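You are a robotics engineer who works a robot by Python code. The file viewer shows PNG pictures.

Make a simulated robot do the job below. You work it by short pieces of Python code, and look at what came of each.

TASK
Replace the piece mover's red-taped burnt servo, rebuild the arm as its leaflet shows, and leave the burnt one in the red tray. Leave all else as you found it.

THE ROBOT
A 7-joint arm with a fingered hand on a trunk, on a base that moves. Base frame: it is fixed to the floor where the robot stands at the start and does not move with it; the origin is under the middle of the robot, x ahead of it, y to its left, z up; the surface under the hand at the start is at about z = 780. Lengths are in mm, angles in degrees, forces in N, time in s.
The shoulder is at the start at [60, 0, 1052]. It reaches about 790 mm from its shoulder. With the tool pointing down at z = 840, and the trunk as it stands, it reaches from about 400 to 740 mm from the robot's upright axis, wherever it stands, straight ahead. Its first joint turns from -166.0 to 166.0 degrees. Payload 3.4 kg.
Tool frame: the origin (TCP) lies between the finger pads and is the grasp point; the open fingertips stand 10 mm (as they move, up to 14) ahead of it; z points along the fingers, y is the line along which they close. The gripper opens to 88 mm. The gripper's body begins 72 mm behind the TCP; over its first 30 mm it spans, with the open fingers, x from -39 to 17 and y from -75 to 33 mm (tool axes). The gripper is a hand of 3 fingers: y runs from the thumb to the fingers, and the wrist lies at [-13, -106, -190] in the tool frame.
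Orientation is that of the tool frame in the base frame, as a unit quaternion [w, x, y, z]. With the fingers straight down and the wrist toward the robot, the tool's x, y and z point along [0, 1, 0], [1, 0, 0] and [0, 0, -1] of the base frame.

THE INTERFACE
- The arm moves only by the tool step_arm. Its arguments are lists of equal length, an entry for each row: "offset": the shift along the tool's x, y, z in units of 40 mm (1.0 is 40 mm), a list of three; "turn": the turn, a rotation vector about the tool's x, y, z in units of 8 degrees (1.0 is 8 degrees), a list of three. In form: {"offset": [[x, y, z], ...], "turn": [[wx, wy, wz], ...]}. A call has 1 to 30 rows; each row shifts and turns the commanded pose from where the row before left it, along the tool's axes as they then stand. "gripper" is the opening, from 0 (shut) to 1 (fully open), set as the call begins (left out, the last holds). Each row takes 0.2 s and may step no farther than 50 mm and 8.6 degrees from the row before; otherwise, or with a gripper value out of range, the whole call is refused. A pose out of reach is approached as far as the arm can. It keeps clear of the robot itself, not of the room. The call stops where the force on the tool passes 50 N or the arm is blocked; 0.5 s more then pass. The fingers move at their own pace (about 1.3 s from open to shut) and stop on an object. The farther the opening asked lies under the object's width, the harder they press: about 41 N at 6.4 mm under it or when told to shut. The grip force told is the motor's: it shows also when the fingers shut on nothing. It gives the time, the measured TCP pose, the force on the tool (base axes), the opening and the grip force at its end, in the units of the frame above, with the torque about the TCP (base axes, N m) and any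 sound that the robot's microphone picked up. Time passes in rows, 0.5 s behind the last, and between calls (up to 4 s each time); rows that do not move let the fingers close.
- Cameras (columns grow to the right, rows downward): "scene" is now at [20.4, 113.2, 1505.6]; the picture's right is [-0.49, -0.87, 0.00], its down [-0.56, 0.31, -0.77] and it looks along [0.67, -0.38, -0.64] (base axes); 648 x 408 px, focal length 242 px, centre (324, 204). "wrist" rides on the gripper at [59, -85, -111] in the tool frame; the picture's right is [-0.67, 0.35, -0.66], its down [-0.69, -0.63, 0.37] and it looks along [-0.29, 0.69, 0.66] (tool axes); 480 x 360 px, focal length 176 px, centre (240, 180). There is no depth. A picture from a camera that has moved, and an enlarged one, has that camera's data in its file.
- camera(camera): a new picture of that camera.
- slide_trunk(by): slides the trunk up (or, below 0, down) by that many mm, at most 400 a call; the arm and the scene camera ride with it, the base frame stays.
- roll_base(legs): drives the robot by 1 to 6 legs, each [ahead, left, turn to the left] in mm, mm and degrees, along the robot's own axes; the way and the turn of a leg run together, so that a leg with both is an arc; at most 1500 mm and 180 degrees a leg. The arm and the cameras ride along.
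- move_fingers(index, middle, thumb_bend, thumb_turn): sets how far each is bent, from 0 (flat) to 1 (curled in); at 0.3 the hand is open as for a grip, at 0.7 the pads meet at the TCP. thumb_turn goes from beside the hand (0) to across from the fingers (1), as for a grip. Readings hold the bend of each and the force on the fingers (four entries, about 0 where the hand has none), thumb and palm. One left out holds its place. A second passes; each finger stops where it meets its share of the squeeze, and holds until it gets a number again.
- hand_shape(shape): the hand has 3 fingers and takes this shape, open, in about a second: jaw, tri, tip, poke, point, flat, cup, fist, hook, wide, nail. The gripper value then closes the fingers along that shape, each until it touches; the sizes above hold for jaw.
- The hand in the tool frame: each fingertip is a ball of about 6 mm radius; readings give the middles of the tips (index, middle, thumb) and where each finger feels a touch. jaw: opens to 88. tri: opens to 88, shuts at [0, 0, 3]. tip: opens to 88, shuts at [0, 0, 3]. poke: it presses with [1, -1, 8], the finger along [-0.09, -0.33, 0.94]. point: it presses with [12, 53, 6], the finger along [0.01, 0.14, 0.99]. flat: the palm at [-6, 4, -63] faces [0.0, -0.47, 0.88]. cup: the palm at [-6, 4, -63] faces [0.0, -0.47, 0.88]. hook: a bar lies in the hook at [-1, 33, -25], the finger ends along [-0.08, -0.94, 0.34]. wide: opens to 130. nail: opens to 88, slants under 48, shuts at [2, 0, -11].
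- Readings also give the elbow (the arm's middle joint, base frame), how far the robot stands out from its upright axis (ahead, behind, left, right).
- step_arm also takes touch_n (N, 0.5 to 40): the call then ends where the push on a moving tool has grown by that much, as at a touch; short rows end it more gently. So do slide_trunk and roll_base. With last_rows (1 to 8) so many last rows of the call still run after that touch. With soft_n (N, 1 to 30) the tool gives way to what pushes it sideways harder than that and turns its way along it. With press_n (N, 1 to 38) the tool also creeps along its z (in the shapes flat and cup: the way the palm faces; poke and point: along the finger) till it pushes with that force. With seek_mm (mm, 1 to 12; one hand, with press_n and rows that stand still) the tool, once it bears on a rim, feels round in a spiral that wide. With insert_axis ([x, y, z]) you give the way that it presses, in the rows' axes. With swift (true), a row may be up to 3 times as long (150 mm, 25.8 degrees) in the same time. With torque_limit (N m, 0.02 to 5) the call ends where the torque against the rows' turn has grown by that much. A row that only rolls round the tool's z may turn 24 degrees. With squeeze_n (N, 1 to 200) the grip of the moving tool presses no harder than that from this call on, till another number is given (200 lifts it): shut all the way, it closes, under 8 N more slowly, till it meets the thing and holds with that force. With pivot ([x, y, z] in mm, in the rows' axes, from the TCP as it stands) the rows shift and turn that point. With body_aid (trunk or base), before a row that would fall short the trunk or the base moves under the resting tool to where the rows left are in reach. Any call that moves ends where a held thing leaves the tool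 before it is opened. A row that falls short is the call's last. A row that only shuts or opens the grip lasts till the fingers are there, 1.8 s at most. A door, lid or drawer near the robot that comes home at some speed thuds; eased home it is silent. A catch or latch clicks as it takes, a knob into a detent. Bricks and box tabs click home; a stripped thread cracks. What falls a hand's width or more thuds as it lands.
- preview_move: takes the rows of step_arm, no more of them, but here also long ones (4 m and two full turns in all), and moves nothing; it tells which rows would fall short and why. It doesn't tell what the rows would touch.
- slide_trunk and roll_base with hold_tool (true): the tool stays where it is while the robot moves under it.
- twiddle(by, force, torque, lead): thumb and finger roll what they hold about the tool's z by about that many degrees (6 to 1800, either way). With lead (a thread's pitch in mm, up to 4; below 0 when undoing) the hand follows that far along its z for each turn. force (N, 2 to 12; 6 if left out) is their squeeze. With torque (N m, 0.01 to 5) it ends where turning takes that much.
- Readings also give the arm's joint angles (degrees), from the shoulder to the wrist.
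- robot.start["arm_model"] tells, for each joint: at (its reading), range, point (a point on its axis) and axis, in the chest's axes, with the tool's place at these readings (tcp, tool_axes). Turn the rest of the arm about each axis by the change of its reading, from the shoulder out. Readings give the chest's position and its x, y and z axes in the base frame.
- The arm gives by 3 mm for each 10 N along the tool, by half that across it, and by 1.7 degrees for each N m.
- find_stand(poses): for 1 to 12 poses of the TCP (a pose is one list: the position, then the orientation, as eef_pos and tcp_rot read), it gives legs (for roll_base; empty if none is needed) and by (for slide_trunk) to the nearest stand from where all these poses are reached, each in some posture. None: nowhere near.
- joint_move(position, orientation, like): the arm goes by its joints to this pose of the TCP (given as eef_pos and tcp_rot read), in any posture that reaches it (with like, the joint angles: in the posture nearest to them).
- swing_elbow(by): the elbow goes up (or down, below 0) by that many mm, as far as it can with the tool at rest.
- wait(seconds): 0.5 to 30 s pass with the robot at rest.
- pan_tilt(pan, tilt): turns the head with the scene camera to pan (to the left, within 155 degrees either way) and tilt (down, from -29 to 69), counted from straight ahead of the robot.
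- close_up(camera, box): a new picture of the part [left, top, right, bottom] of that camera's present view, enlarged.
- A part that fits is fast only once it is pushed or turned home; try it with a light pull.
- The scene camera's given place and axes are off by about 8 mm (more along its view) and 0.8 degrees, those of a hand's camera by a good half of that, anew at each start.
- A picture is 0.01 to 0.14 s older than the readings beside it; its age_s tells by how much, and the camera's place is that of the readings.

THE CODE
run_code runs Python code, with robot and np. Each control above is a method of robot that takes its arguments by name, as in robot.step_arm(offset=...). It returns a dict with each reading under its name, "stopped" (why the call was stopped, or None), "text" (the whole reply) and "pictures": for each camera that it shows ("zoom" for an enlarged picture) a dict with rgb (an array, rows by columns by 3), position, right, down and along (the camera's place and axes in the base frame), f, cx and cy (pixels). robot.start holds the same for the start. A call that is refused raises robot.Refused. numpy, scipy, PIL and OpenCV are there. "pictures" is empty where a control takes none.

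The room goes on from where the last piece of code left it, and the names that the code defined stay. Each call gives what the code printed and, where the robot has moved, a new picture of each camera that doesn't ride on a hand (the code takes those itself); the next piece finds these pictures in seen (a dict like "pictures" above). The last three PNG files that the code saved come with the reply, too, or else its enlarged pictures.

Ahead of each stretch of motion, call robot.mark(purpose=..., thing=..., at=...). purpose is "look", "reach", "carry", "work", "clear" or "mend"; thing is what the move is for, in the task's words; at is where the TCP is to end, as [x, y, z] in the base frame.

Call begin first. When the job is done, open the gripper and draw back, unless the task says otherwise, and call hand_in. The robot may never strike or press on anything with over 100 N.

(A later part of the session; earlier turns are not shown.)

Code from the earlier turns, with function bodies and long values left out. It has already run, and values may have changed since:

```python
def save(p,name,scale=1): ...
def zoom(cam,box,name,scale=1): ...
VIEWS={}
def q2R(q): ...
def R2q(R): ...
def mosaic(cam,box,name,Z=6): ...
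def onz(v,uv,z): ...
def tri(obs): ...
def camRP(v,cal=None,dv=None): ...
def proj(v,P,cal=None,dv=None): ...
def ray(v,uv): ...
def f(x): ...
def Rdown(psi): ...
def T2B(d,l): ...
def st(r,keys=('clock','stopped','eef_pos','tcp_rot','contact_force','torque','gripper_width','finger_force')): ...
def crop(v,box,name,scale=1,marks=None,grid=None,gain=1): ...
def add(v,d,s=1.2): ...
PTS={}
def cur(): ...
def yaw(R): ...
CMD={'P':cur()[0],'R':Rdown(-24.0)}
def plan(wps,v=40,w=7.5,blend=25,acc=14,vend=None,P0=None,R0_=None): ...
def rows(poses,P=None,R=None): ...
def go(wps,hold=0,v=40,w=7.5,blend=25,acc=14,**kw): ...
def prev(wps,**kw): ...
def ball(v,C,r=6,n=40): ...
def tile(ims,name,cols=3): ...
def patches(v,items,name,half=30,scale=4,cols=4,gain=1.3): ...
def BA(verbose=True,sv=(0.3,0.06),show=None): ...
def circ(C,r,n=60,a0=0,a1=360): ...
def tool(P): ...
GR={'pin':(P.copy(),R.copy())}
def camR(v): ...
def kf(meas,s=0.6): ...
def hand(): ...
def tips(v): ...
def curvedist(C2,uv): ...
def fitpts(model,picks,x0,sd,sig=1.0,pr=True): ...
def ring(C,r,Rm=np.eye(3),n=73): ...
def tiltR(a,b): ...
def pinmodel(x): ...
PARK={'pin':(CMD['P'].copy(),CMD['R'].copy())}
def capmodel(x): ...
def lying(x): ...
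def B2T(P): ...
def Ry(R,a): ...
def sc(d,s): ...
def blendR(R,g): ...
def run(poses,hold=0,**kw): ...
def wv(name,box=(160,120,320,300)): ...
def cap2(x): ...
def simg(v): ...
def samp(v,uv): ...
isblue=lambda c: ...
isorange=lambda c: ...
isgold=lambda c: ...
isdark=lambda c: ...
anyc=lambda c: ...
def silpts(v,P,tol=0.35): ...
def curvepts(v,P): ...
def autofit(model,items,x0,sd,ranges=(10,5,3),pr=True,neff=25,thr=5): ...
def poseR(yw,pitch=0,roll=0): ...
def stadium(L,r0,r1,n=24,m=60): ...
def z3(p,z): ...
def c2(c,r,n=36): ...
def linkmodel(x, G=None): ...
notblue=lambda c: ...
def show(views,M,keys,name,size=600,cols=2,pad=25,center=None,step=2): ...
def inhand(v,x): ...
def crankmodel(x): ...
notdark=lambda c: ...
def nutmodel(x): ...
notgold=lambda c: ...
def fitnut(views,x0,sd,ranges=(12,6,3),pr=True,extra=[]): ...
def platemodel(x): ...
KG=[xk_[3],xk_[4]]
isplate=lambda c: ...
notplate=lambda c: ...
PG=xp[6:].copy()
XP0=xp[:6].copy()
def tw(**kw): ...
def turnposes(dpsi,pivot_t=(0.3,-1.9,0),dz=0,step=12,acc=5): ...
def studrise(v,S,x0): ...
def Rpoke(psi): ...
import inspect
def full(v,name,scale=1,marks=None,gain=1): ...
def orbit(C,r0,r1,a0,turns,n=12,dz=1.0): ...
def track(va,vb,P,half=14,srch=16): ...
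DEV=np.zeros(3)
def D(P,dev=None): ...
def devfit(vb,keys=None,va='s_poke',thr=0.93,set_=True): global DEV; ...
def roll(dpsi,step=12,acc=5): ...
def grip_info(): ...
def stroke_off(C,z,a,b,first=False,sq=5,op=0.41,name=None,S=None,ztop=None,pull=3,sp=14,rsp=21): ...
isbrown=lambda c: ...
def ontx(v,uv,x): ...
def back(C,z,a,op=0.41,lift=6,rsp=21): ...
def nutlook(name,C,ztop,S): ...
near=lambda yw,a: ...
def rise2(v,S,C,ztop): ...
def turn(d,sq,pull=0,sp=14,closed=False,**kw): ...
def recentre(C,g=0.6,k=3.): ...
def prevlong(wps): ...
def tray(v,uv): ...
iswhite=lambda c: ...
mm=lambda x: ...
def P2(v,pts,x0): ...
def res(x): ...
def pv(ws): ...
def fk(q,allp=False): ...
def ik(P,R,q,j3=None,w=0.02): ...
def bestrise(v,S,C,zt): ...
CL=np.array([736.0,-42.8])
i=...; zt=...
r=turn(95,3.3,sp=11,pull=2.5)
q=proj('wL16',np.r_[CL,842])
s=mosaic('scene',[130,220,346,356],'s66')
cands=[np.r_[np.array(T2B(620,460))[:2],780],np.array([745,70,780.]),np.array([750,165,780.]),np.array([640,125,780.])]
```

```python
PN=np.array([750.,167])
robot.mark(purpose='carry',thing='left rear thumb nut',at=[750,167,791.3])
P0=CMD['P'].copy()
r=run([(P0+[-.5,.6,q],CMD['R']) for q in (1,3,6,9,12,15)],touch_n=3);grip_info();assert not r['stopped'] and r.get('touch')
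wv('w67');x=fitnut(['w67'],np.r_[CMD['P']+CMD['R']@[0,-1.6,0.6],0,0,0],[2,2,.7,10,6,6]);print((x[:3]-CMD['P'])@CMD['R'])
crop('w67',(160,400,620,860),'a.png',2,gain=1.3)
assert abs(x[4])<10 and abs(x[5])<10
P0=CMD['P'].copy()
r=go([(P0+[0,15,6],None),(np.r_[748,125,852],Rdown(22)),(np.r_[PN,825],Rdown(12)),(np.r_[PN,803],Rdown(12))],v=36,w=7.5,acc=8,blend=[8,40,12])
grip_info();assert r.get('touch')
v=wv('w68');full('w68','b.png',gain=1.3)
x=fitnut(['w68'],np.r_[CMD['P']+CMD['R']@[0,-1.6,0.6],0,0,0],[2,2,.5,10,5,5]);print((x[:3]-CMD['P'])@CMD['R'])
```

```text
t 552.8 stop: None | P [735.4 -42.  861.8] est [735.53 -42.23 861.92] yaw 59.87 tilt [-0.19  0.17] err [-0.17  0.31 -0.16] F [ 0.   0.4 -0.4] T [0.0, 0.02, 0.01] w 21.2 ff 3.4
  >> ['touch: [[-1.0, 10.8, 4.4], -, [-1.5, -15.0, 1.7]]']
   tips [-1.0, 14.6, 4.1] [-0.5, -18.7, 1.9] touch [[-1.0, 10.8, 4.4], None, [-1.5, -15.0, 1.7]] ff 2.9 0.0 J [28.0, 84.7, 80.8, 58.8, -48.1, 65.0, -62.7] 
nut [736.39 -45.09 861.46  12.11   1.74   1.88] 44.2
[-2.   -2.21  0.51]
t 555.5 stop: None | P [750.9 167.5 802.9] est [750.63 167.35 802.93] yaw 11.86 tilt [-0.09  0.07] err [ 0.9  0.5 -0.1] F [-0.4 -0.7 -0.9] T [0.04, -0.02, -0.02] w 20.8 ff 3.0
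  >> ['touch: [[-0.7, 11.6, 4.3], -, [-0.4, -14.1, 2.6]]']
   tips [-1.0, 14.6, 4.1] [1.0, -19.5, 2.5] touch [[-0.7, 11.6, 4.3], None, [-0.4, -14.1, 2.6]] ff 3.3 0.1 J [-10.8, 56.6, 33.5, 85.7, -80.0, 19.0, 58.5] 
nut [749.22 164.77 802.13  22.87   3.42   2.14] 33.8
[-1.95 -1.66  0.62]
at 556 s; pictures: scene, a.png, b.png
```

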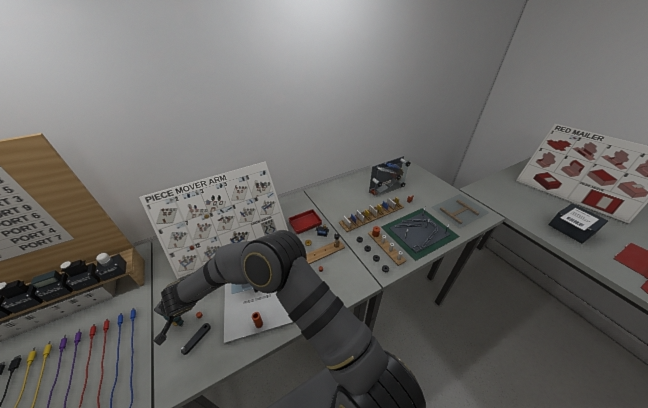

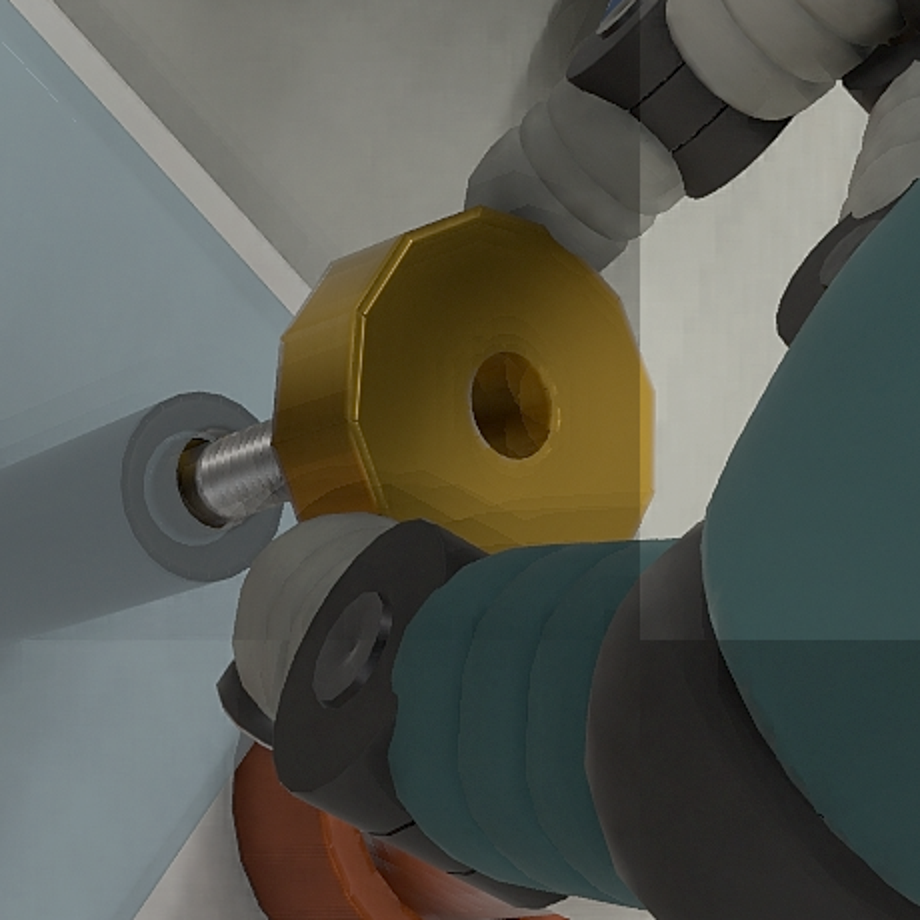

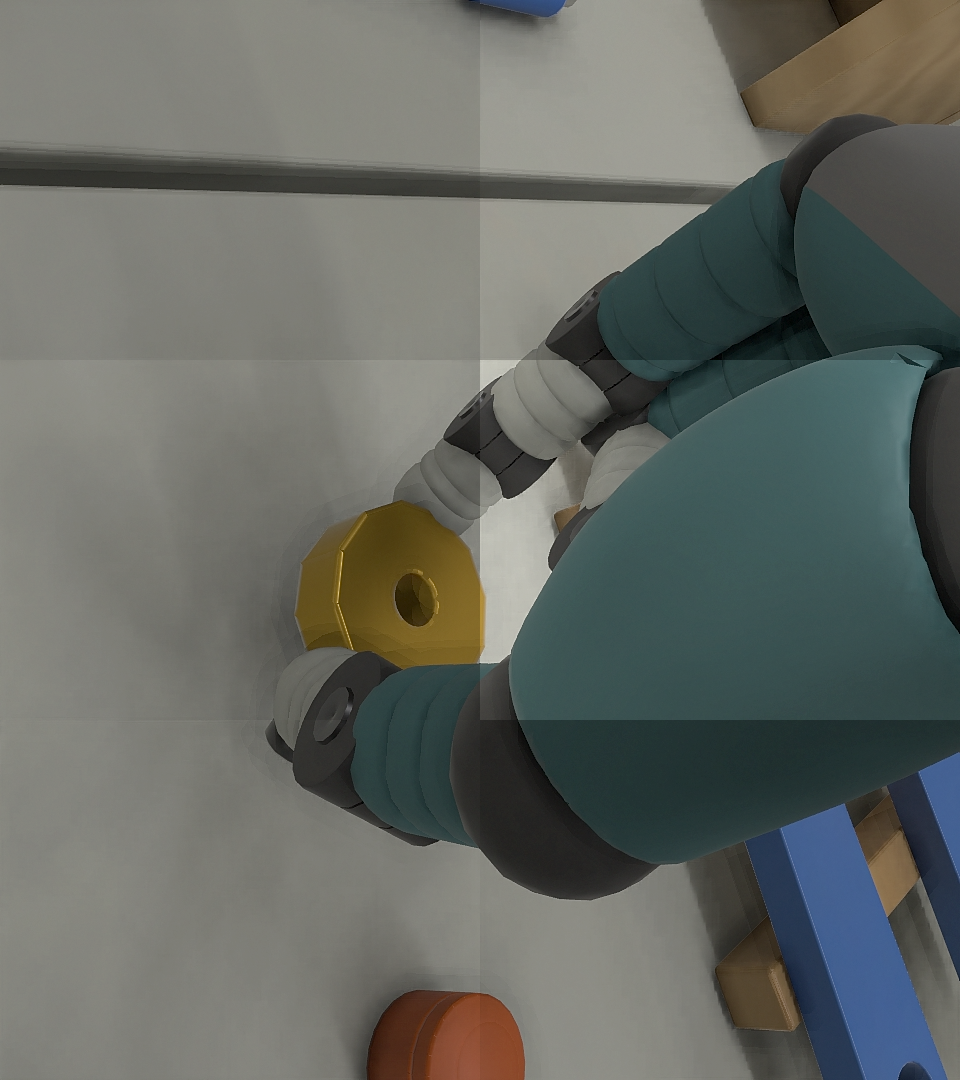

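```python
r=go([(np.r_[CMD['P'][:2],791.2],None)],v=7,acc=4,touch_n=2.5)
robot.mark(purpose='clear',thing='left rear thumb nut',at=[float(CMD['P'][0]),float(CMD['P'][1]),830])
r=run([],hold=1,gripper=0.41)
v=wv('w69');x=fitnut(['w69'],np.r_[CMD['P'][:2]+CMD['R'][:2,:2]@[-1.5,-1.5],790.8,0,0,0],[2,2,.3,10,.1,.1]);PARK['nutL']=x.copy();GR['nutL']=(CMD['P'].copy(),CMD['R'].copy())
crop('w69',(260,400,620,760),'a.png',2,gain=1.3)
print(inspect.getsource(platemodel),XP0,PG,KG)
s=mosaic('scene',[240,200,456,336],'s69')
def plateoutline(K,az=-37.3,z=783):
    u=np.array([np.cos(np.radians(az)),np.sin(np.radians(az))]);w=np.array([-u[1],u[0]])
    c=[K+a*u+b*w for a,b in[(-78,-69),(28,-69),(28,69),(-78,69),(-78,-69)]]
    return z3(np.vstack([np.linspace(c[i],c[i+1],20) for i in range(4)]+[[K]]),z)
K1=np.array(T2B(515,-75))[:2]
full(s,'b.png',marks=[proj('s69',plateoutline(K1))]);print(K1)
```

```text
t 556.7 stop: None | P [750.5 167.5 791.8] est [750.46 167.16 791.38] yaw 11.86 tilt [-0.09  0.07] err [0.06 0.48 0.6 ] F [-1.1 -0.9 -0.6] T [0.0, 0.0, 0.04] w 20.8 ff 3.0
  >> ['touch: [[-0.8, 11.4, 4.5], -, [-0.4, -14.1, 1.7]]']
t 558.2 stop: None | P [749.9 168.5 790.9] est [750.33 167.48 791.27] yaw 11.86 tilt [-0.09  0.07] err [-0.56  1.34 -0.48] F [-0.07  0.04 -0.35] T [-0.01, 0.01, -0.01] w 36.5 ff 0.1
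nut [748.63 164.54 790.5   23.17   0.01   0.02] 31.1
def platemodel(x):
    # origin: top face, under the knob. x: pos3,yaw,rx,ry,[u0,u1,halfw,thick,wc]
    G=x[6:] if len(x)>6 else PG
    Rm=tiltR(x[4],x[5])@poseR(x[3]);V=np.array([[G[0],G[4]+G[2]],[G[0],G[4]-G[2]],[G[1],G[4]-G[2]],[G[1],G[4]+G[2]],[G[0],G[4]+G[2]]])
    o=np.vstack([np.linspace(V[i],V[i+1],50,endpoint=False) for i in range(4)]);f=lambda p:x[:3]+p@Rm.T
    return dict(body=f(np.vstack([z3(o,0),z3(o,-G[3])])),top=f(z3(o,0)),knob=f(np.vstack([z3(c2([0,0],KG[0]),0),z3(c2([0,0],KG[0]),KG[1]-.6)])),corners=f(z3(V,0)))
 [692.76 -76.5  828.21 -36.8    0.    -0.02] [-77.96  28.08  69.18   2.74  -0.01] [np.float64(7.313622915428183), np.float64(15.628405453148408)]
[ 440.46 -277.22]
at 558 s; pictures: scene, a.png, b.png
```

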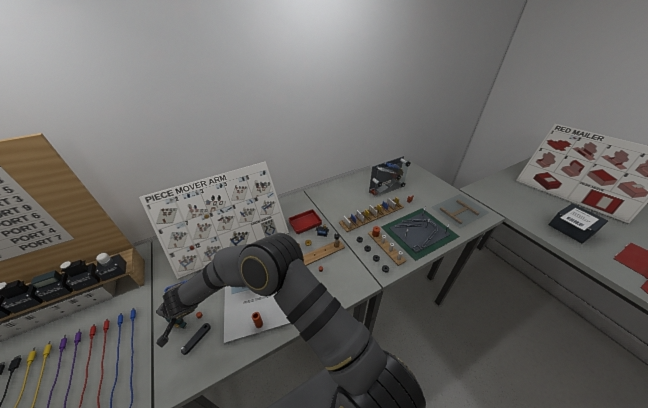

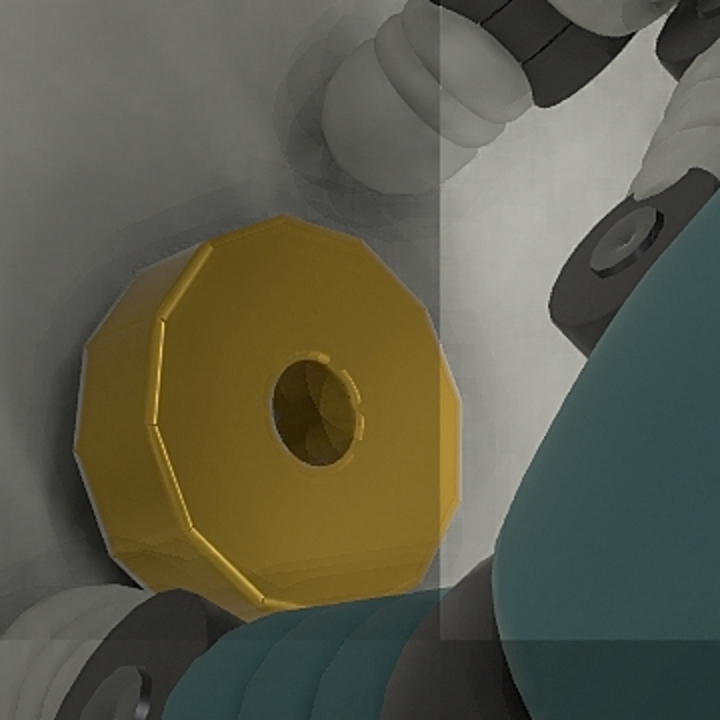

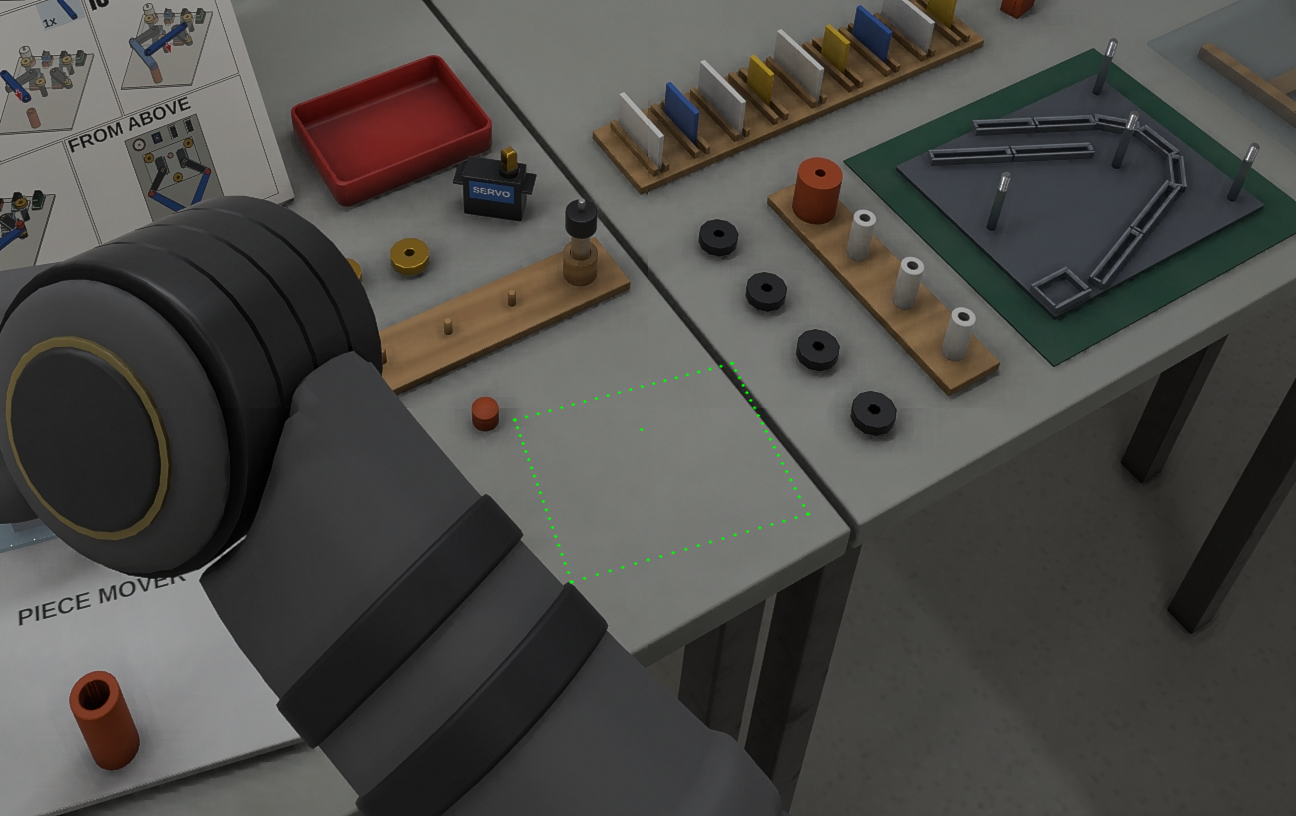

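```python
KN=D(np.array([692.76,-76.5,843.9]));AZ=-36.8+DEV[2];print(KN,AZ)
Rk=Rdown(AZ);Pk=np.r_[KN[:2],841.4]-Rk@np.array([-1,-2,0.])
P0=CMD['P'].copy()
wps=[(np.r_[P0[:2],835],None),(np.array([735.,90,874]),Rdown(0)),(np.r_[Pk[:2],876],Rk)]
ps=plan(wps,v=42,w=8,blend=[22,30]);t=pv(ps+[(Pk,Rk)]);print(t);assert 'every' in t
robot.mark(purpose='reach',thing='clear plate',at=list(map(float,Pk)))
r=run(ps)
st(robot.hand_shape(shape='jaw'))
r=go([(np.r_[Pk[:2],860],None)],v=10,acc=5,gripper=0.34,hold=1);hand()
v=wv('w70');full('w70','a.png',marks=[proj('w70',KN+z3(c2([0,0],7.3,24),0)),proj('w70',D(np.array([PTS['studL'],PTS['studR'],PTS['studF']])))])
```

```text
[691.45 -78.15 843.9 ] -37.28677927426872
every row is in reach
t 560.8 stop: None | P [692.2 -77.4 876.3] est [692.53 -77.67 876.23] yaw -37.38 tilt [-0.15  0.05] err [-1.44  1.16  0.3 ] F [-0.6  0.4 -0.1] T [-0.01, 0.02, 0.02] w 36.8 ff 0.1
{'clock': 561.7, 'stopped': None, 'eef_pos': [692.0, -77.2, 876.3], 'tcp_rot': [0.0, 0.896, 0.443, -0.001], 'contact_force': [0.4, 0.3, -0.8], 'torque': [0.0, -0.03, 0.02], 'gripper_width': 80.6, 'finger_force': 0.0}
t 563.4 stop: None | P [694.  -79.3 860.7] est [693.8  -78.89 860.31] yaw -37.38 tilt [-0.1  -0.05] err [ 0.36 -0.74  0.7 ] F [ 0.6 -0.2  0.1] T [0.02, 0.03, -0.03] w 31.0 ff 0.1
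{'shape': 'jaw', 'bend': [0.57, 0.56, 0.56, 1.0], 'finger forces': [0.1, 0.0, 0.1, 0.0, 0.0, 0.0], 'fingertips': [[4.7, 20.2, 2.7], [-9.0, 21.0, 2.8], [0.0, -21.9, 2.4]], 'joint angles': [3.5, 35.9, 21.3, 102.4, -75.7, 27.1, 88.9], "joints allow a turn about the tool's z of": [100.0, -130.0], 'trunk travel left (down, up)': [-529.0, 61.0]}
at 563 s; pictures: scene, a.png
```

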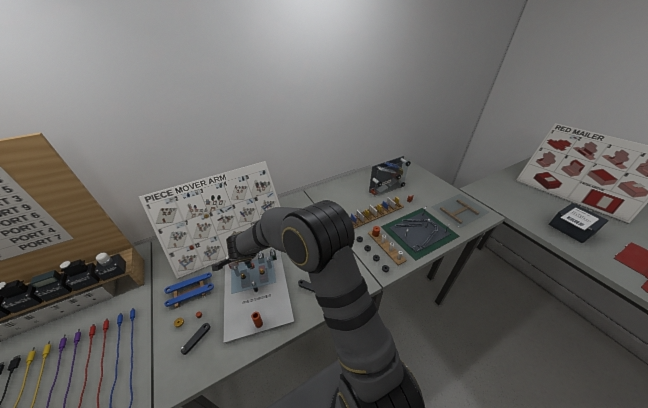

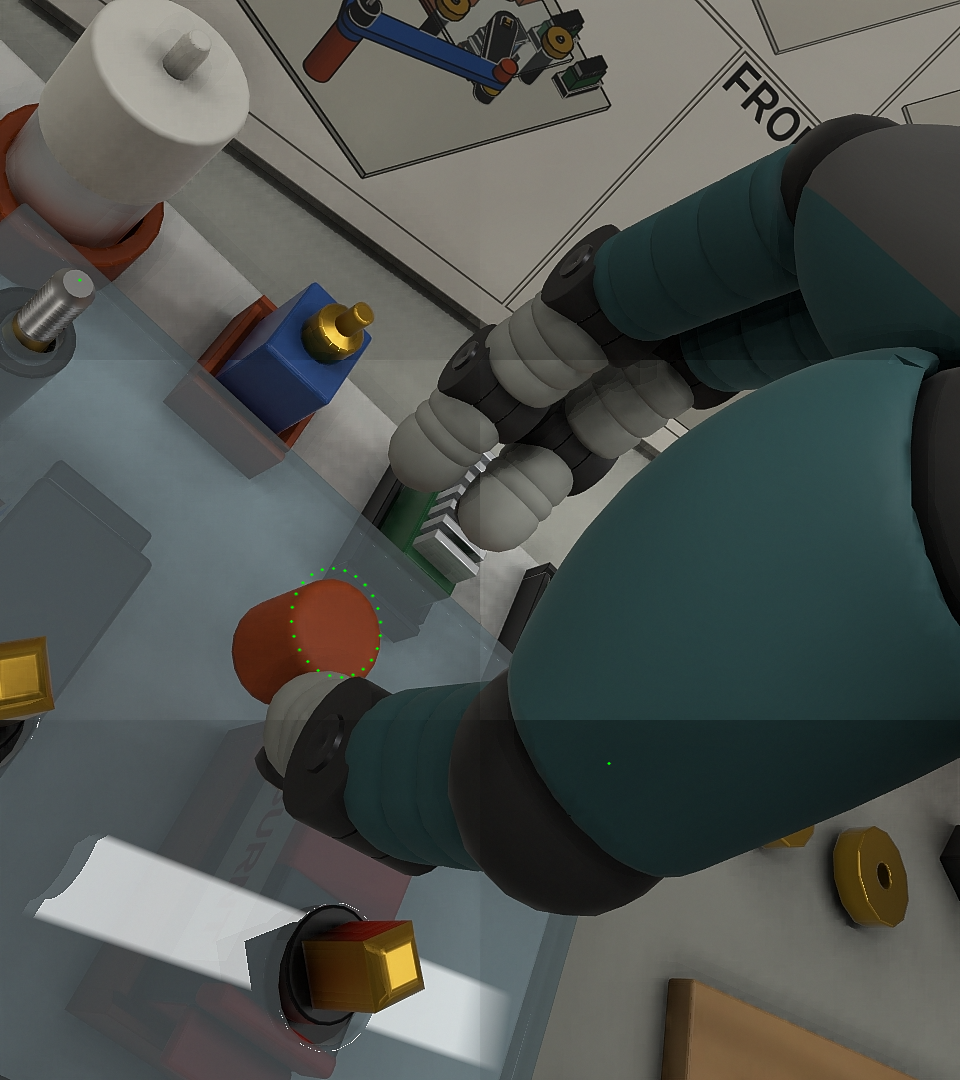

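```python
km=lambda x:dict(k=np.vstack([x[:3]+z3(c2([0,0],KG[0],48),-.8),x[:3]+z3(c2([0,0],KG[0],48),-15.6)]))
xk=autofit(km,[('w70','k','sil',isorange,None)],KN,[2,2,.2],ranges=(14,6,3))
print((xk-CMD['P'])@CMD['R'])
Pk=np.r_[xk[:2],841.6]-Rk@np.array([-1.2,-1.8,0.])
r=go([(Pk,Rk)],v=10,acc=5,touch_n=3);assert not r['stopped']
r=run([],hold=4,gripper=0,squeeze_n=12);hand();print(r.get('touch'))
GR['plate']=(CMD['P'].copy(),CMD['R'].copy())
v=wv('w71');full('w71','a.png')
```

```text
auto [690.13 -78.18 844.  ] sd [0.07 0.13 0.19] [('w70', 'k', 44, 0.5)]
[-1.57 -3.24 16.22]
t 564.8 stop: None | P [692.8 -78.8 842.4] est [692.41 -78.44 841.8 ] yaw -37.38 tilt [-0.21 -0.1 ] err [ 0.51 -0.48  0.8 ] F [-0.9 -0.1  1.1] T [0.0, 0.02, -0.03] w 31.1 ff 0.1
t 566.6 stop: None | P [692.9 -78.5 842.3] est [692.51 -78.45 841.9 ] yaw -37.38 tilt [-0.1  -0.05] err [ 0.49 -0.06  0.5 ] F [-0.08  0.2   0.06] T [0.0, -0.01, 0.01] w 9.3 ff 8.1
  >> ['touch: [[2.0, 4.7, 3.1], [-6.8, 4.7, 1.7], [-0.8, -7.6, 2.0]]']
{'shape': 'jaw', 'bend': [0.68, 0.69, 0.64, 1.0], 'finger forces': [3.9, 2.1, 0.0, 0.1, 7.1, 0.0], 'fingertips': [[4.9, 8.1, 3.0], [-10.0, 7.1, 3.6], [1.5, -11.8, 2.7]], 'joint angles': [1.4, 38.0, 18.7, 102.6, -80.3, 25.5, 94.3], "joints allow a turn about the tool's z of": [100.0, -30.0], 'trunk travel left (down, up)': [-529.0, 61.0]}
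[[2.0, 4.7, 3.1], [-6.8, 4.7, 1.7], [-0.8, -7.6, 2.0]]
at 567 s; pictures: scene, a.png
```

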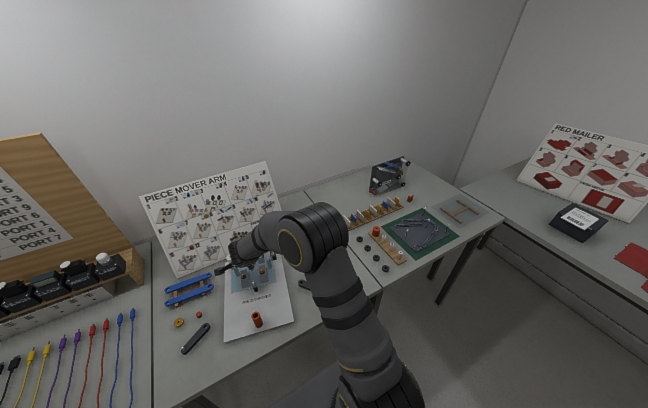

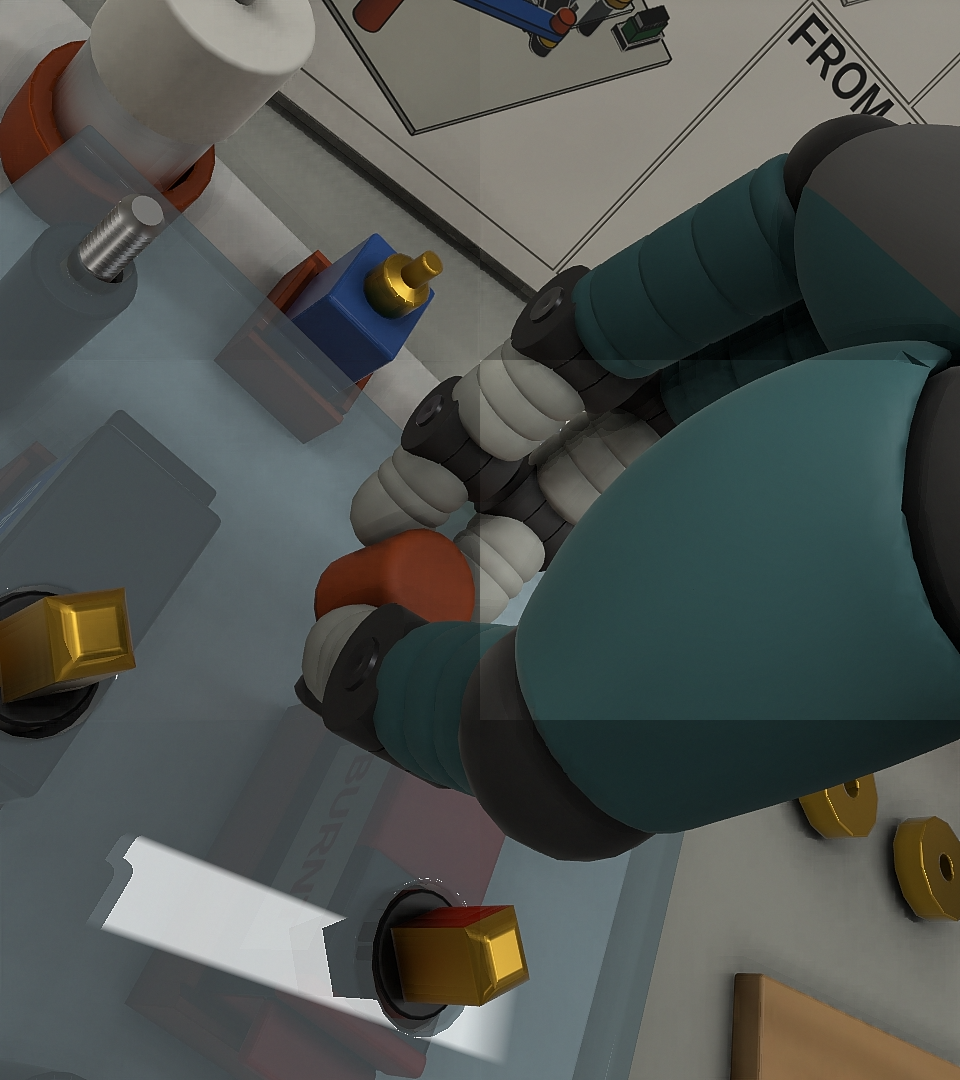

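```python
K1=np.array(T2B(505,-62))[:2]
robot.mark(purpose='carry',thing='clear plate',at=[float(K1[0]),float(K1[1]),797])
P0=CMD['P'].copy()
r=run([(P0+[0,0,q],CMD['R']) for q in (1,3,5.5,8,11,14,18,22,26,30,33)],touch_n=4);hand();print(r.get('touch'))
v=wv('w72');full('w72','a.png')
s=mosaic('scene',[160,220,376,356],'s72');crop(s,(330,120,780,520),'b.png',2.4,gain=1.2)
```

```text
t 569.3 stop: None | P [693.2 -79.2 874.7] est [692.55 -78.69 874.88] yaw -37.38 tilt [-0.1  -0.05] err [ 0.8  -0.62 -0.22] F [-0.2 -0.4 -0.8] T [0.02, -0.01, 0.03] w 8.3 ff 12.4
  >> ['touch: [[3.3, 4.7, 2.7], [-5.8, 5.0, 4.0], [0.5, -7.7, 2.3]]']
{'shape': 'jaw', 'bend': [0.68, 0.69, 0.64, 1.0], 'finger forces': [6.9, 4.5, 0.0, 0.1, 9.4, 0.1], 'fingertips': [[5.8, 8.2, 2.5], [-10.1, 6.4, 3.5], [1.5, -11.8, 2.7]], 'joint angles': [4.2, 33.8, 22.3, 102.7, -72.4, 27.8, 85.6], "joints allow a turn about the tool's z of": [100.0, -130.0], 'trunk travel left (down, up)': [-529.0, 61.0]}
[[3.3, 4.7, 2.7], [-5.8, 5.0, 4.0], [0.5, -7.7, 2.3]]
at 569 s; pictures: scene, a.png, b.png
```

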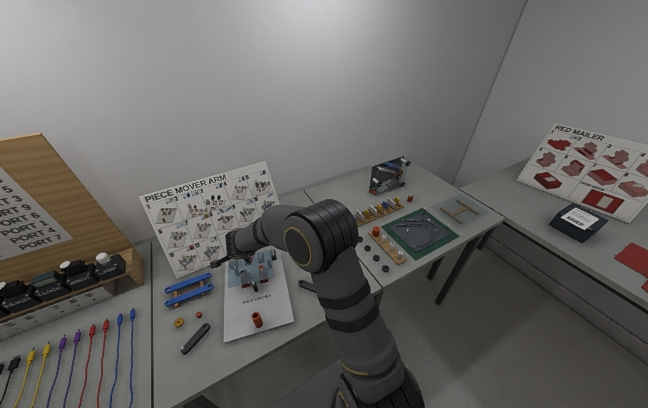

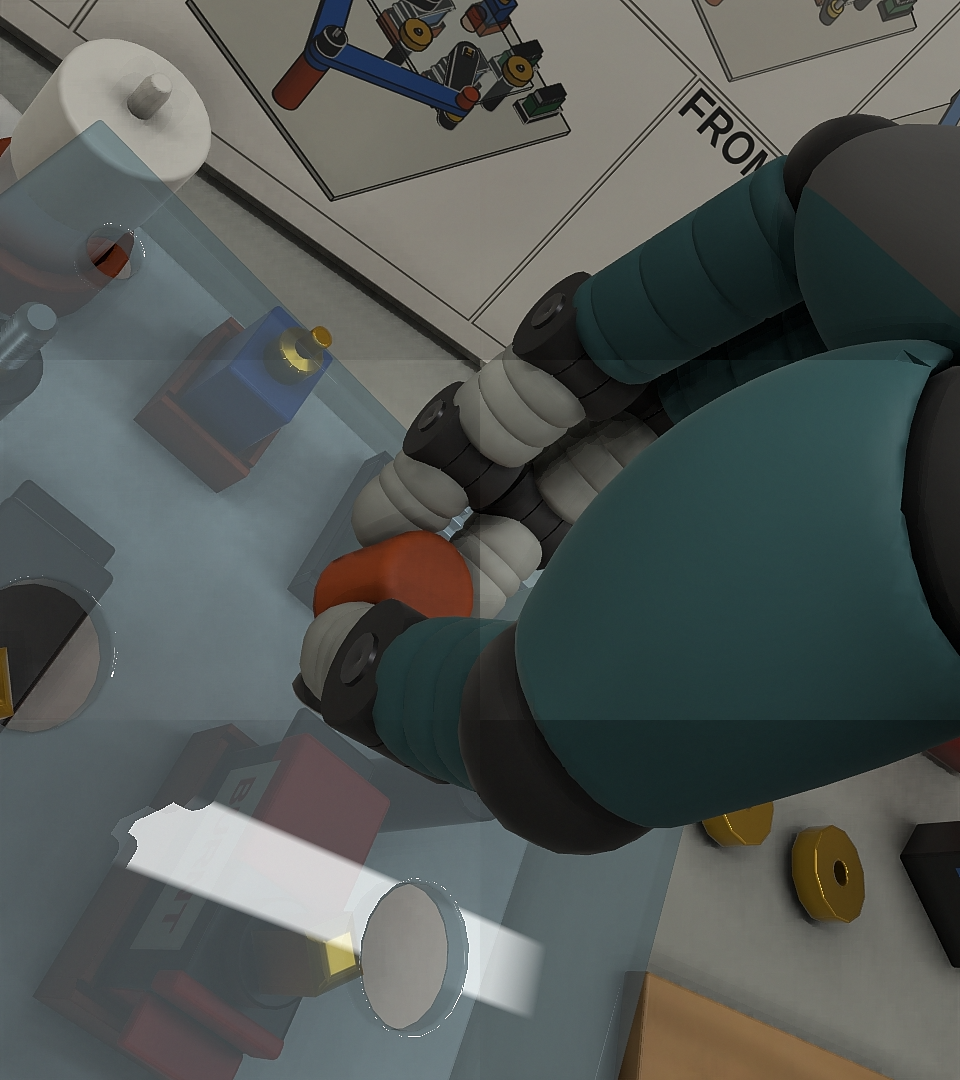

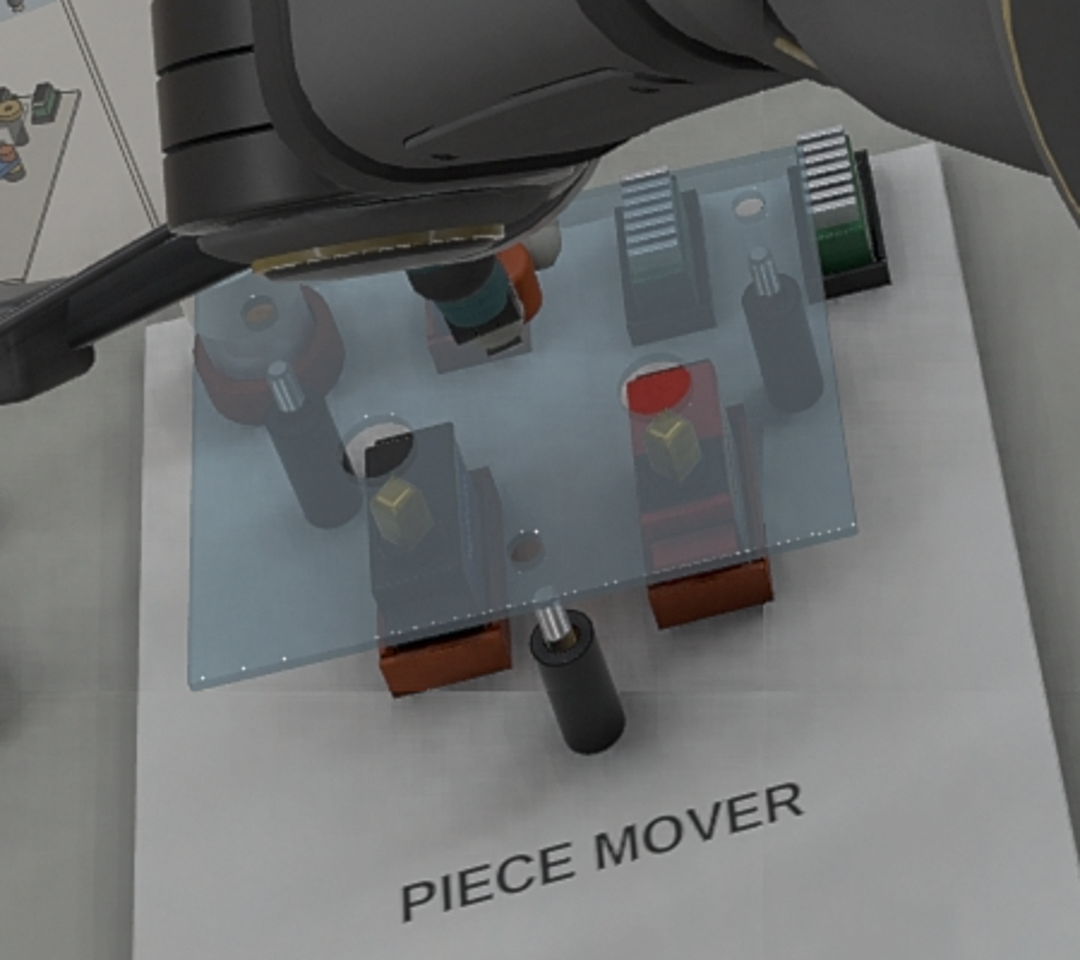

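```python
Rp=Rdown(-27);Pp=np.r_[K1,796.4]-Rp@np.array([-1.2,-1.8,0])
wps=[(np.r_[Pp[:2],868],Rp),(np.r_[Pp[:2],806],Rp)]
ps=plan(wps,v=36,w=5,acc=7,blend=[35]);t=pv(ps+[(Pp,Rp)]);print(t,len(ps));assert 'every' in t
r=run(ps);print(r.get('touch'))
v=wv('w73');full('w73','a.png')
s=mosaic('scene',[240,200,456,336],'s73');full(s,'b.png')
```

```text
every row is in reach 16
t 573.7 stop: None | P [ 439.2 -260.8  806.3] est [ 439.12 -260.84  806.25] yaw -27.17 tilt [ 0.16 -0.04] err [0.47 0.23 0.3 ] F [-0.9  0.  -2. ] T [-0.01, -0.01, 0.02] w 8.5 ff 11.8
  >> ['touch: [[2.7, 4.9, 2.3], [-7.3, 4.0, 2.7], [-0.2, -7.5, 2.0]]']
[[2.7, 4.9, 2.3], [-7.3, 4.0, 2.7], [-0.2, -7.5, 2.0]]
at 574 s; pictures: scene, a.png, b.png
```

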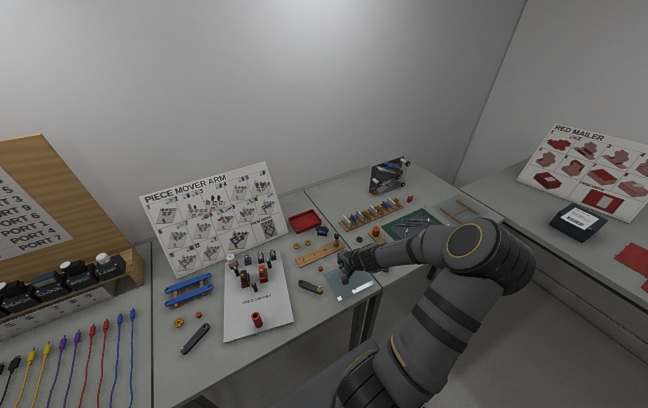

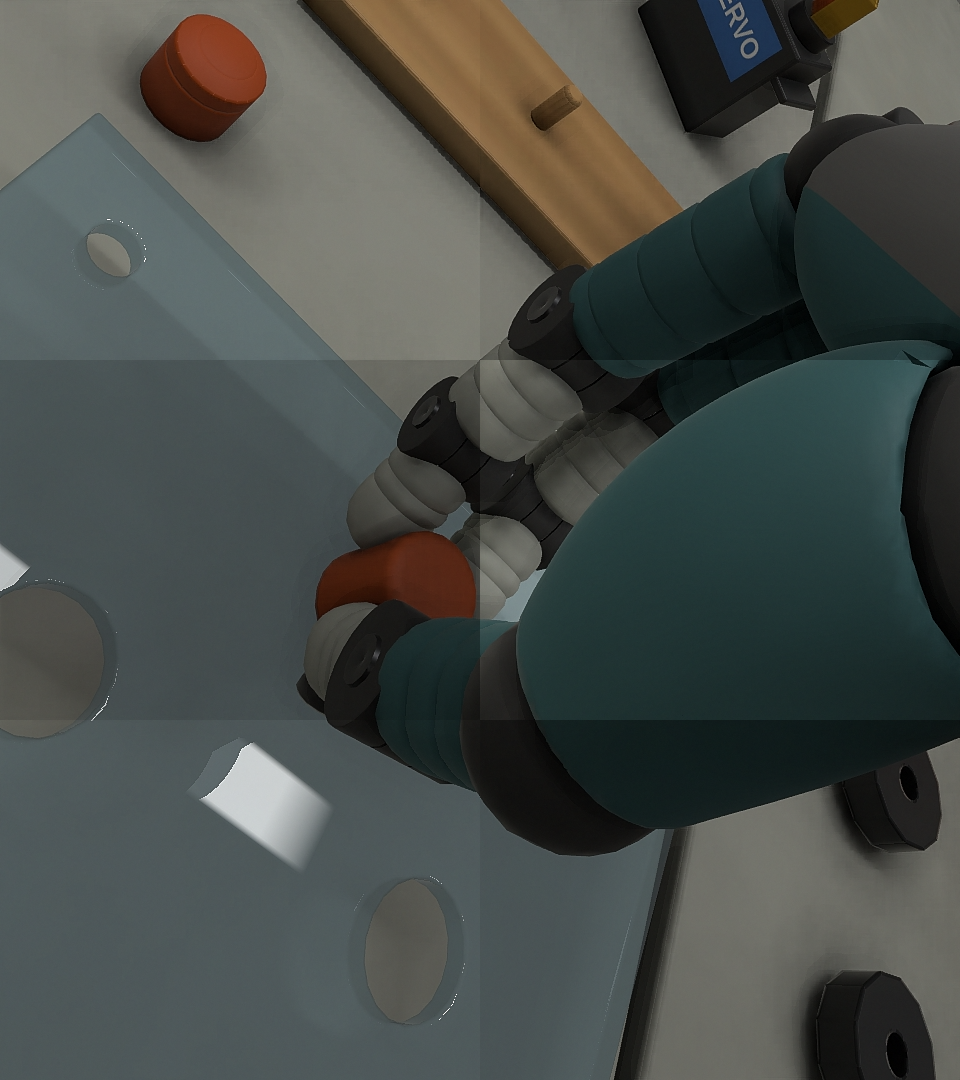

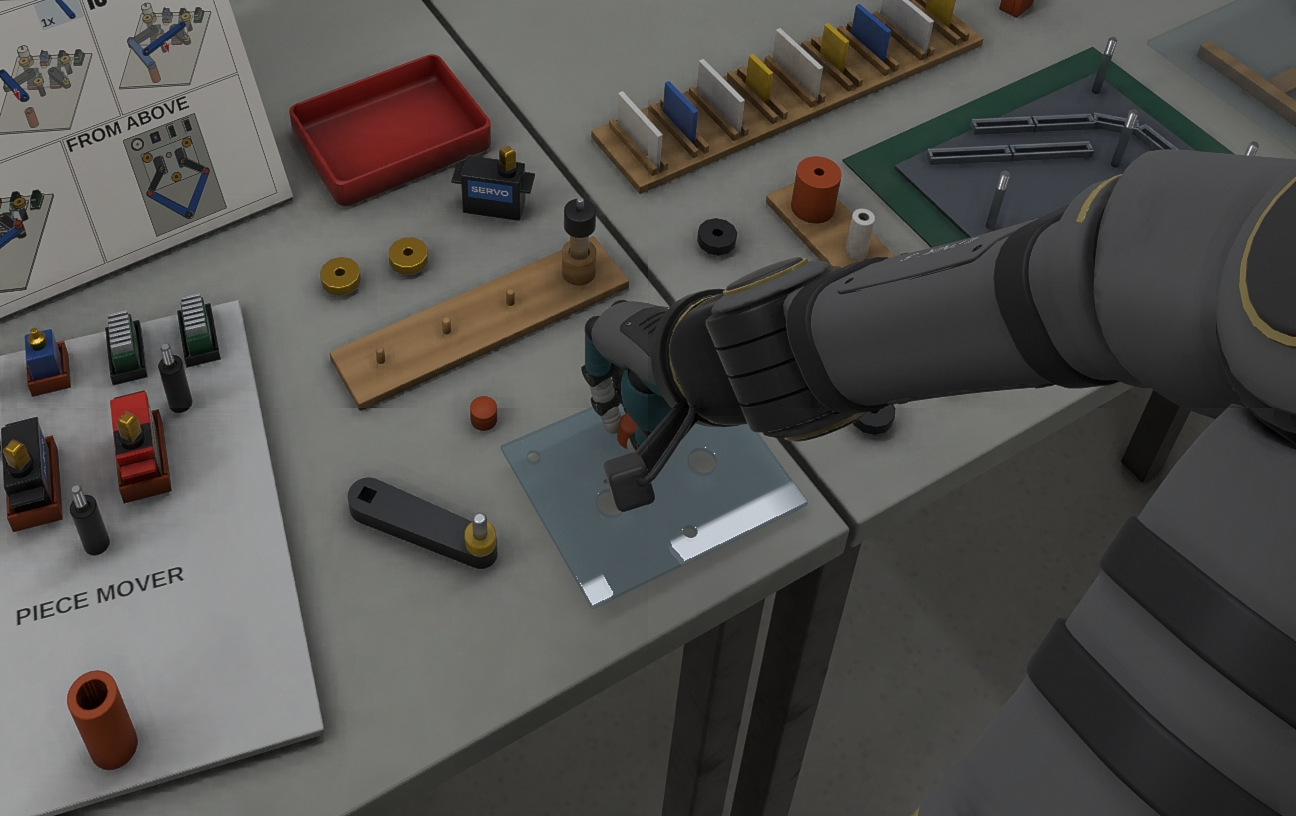

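```python
r=go([(np.r_[CMD['P'][:2],795.6],None)],v=5,acc=4,touch_n=3)
robot.mark(purpose='clear',thing='clear plate',at=[float(CMD['P'][0]),float(CMD['P'][1]),840])
r=run([],hold=1,gripper=0.40)
PARK['plate']=(CMD['P'].copy(),CMD['R'].copy())
v=wv('w74');full('w74','a.png')
s=mosaic('scene',[160,220,376,356],'s74');devfit('s74')
crop(s,(440,190,720,450),'b.png',4.5,grid=20,gain=1.5)
crop(s,(900,0,1080,130),'c.png',6,grid=20,gain=1.7)
```

```text
t 575.0 stop: None | P [ 439.9 -261.5  796.6] est [ 439.23 -261.6   795.92] yaw -27.17 tilt [ 0.06 -0.1 ] err [0.98 0.14 1.  ] F [-0.4  1.2 -0.5] T [-0.03, 0.01, -0.01] w 8.5 ff 12.3
  >> ['touch: [[3.3, 5.2, 3.1], [-6.9, 5.2, 3.9], [0.3, -8.3, 1.8]]']
t 576.5 stop: None | P [ 439.5 -261.3  796.4] est [ 439.3  -261.52  796.03] yaw -27.17 tilt [0.1  0.06] err [0.27 0.3  0.48] F [ 0.05 -0.05 -0.14] T [-0.01, 0.01, 0.04] w 34.6 ff 0.0
dev [-1.07 -1.37 -0.48] fixed off [ 0.11 -0.02  0.  ] 4 {'bBL': np.float64(0.04), 'bFL': np.float64(0.06), 'bFR': np.float64(0.02), 'motor': np.float64(0.14), 'post': np.float64(0.06), 'txt': np.float64(0.09)}
at 576 s; pictures: scene, a.png, b.png, c.png
```

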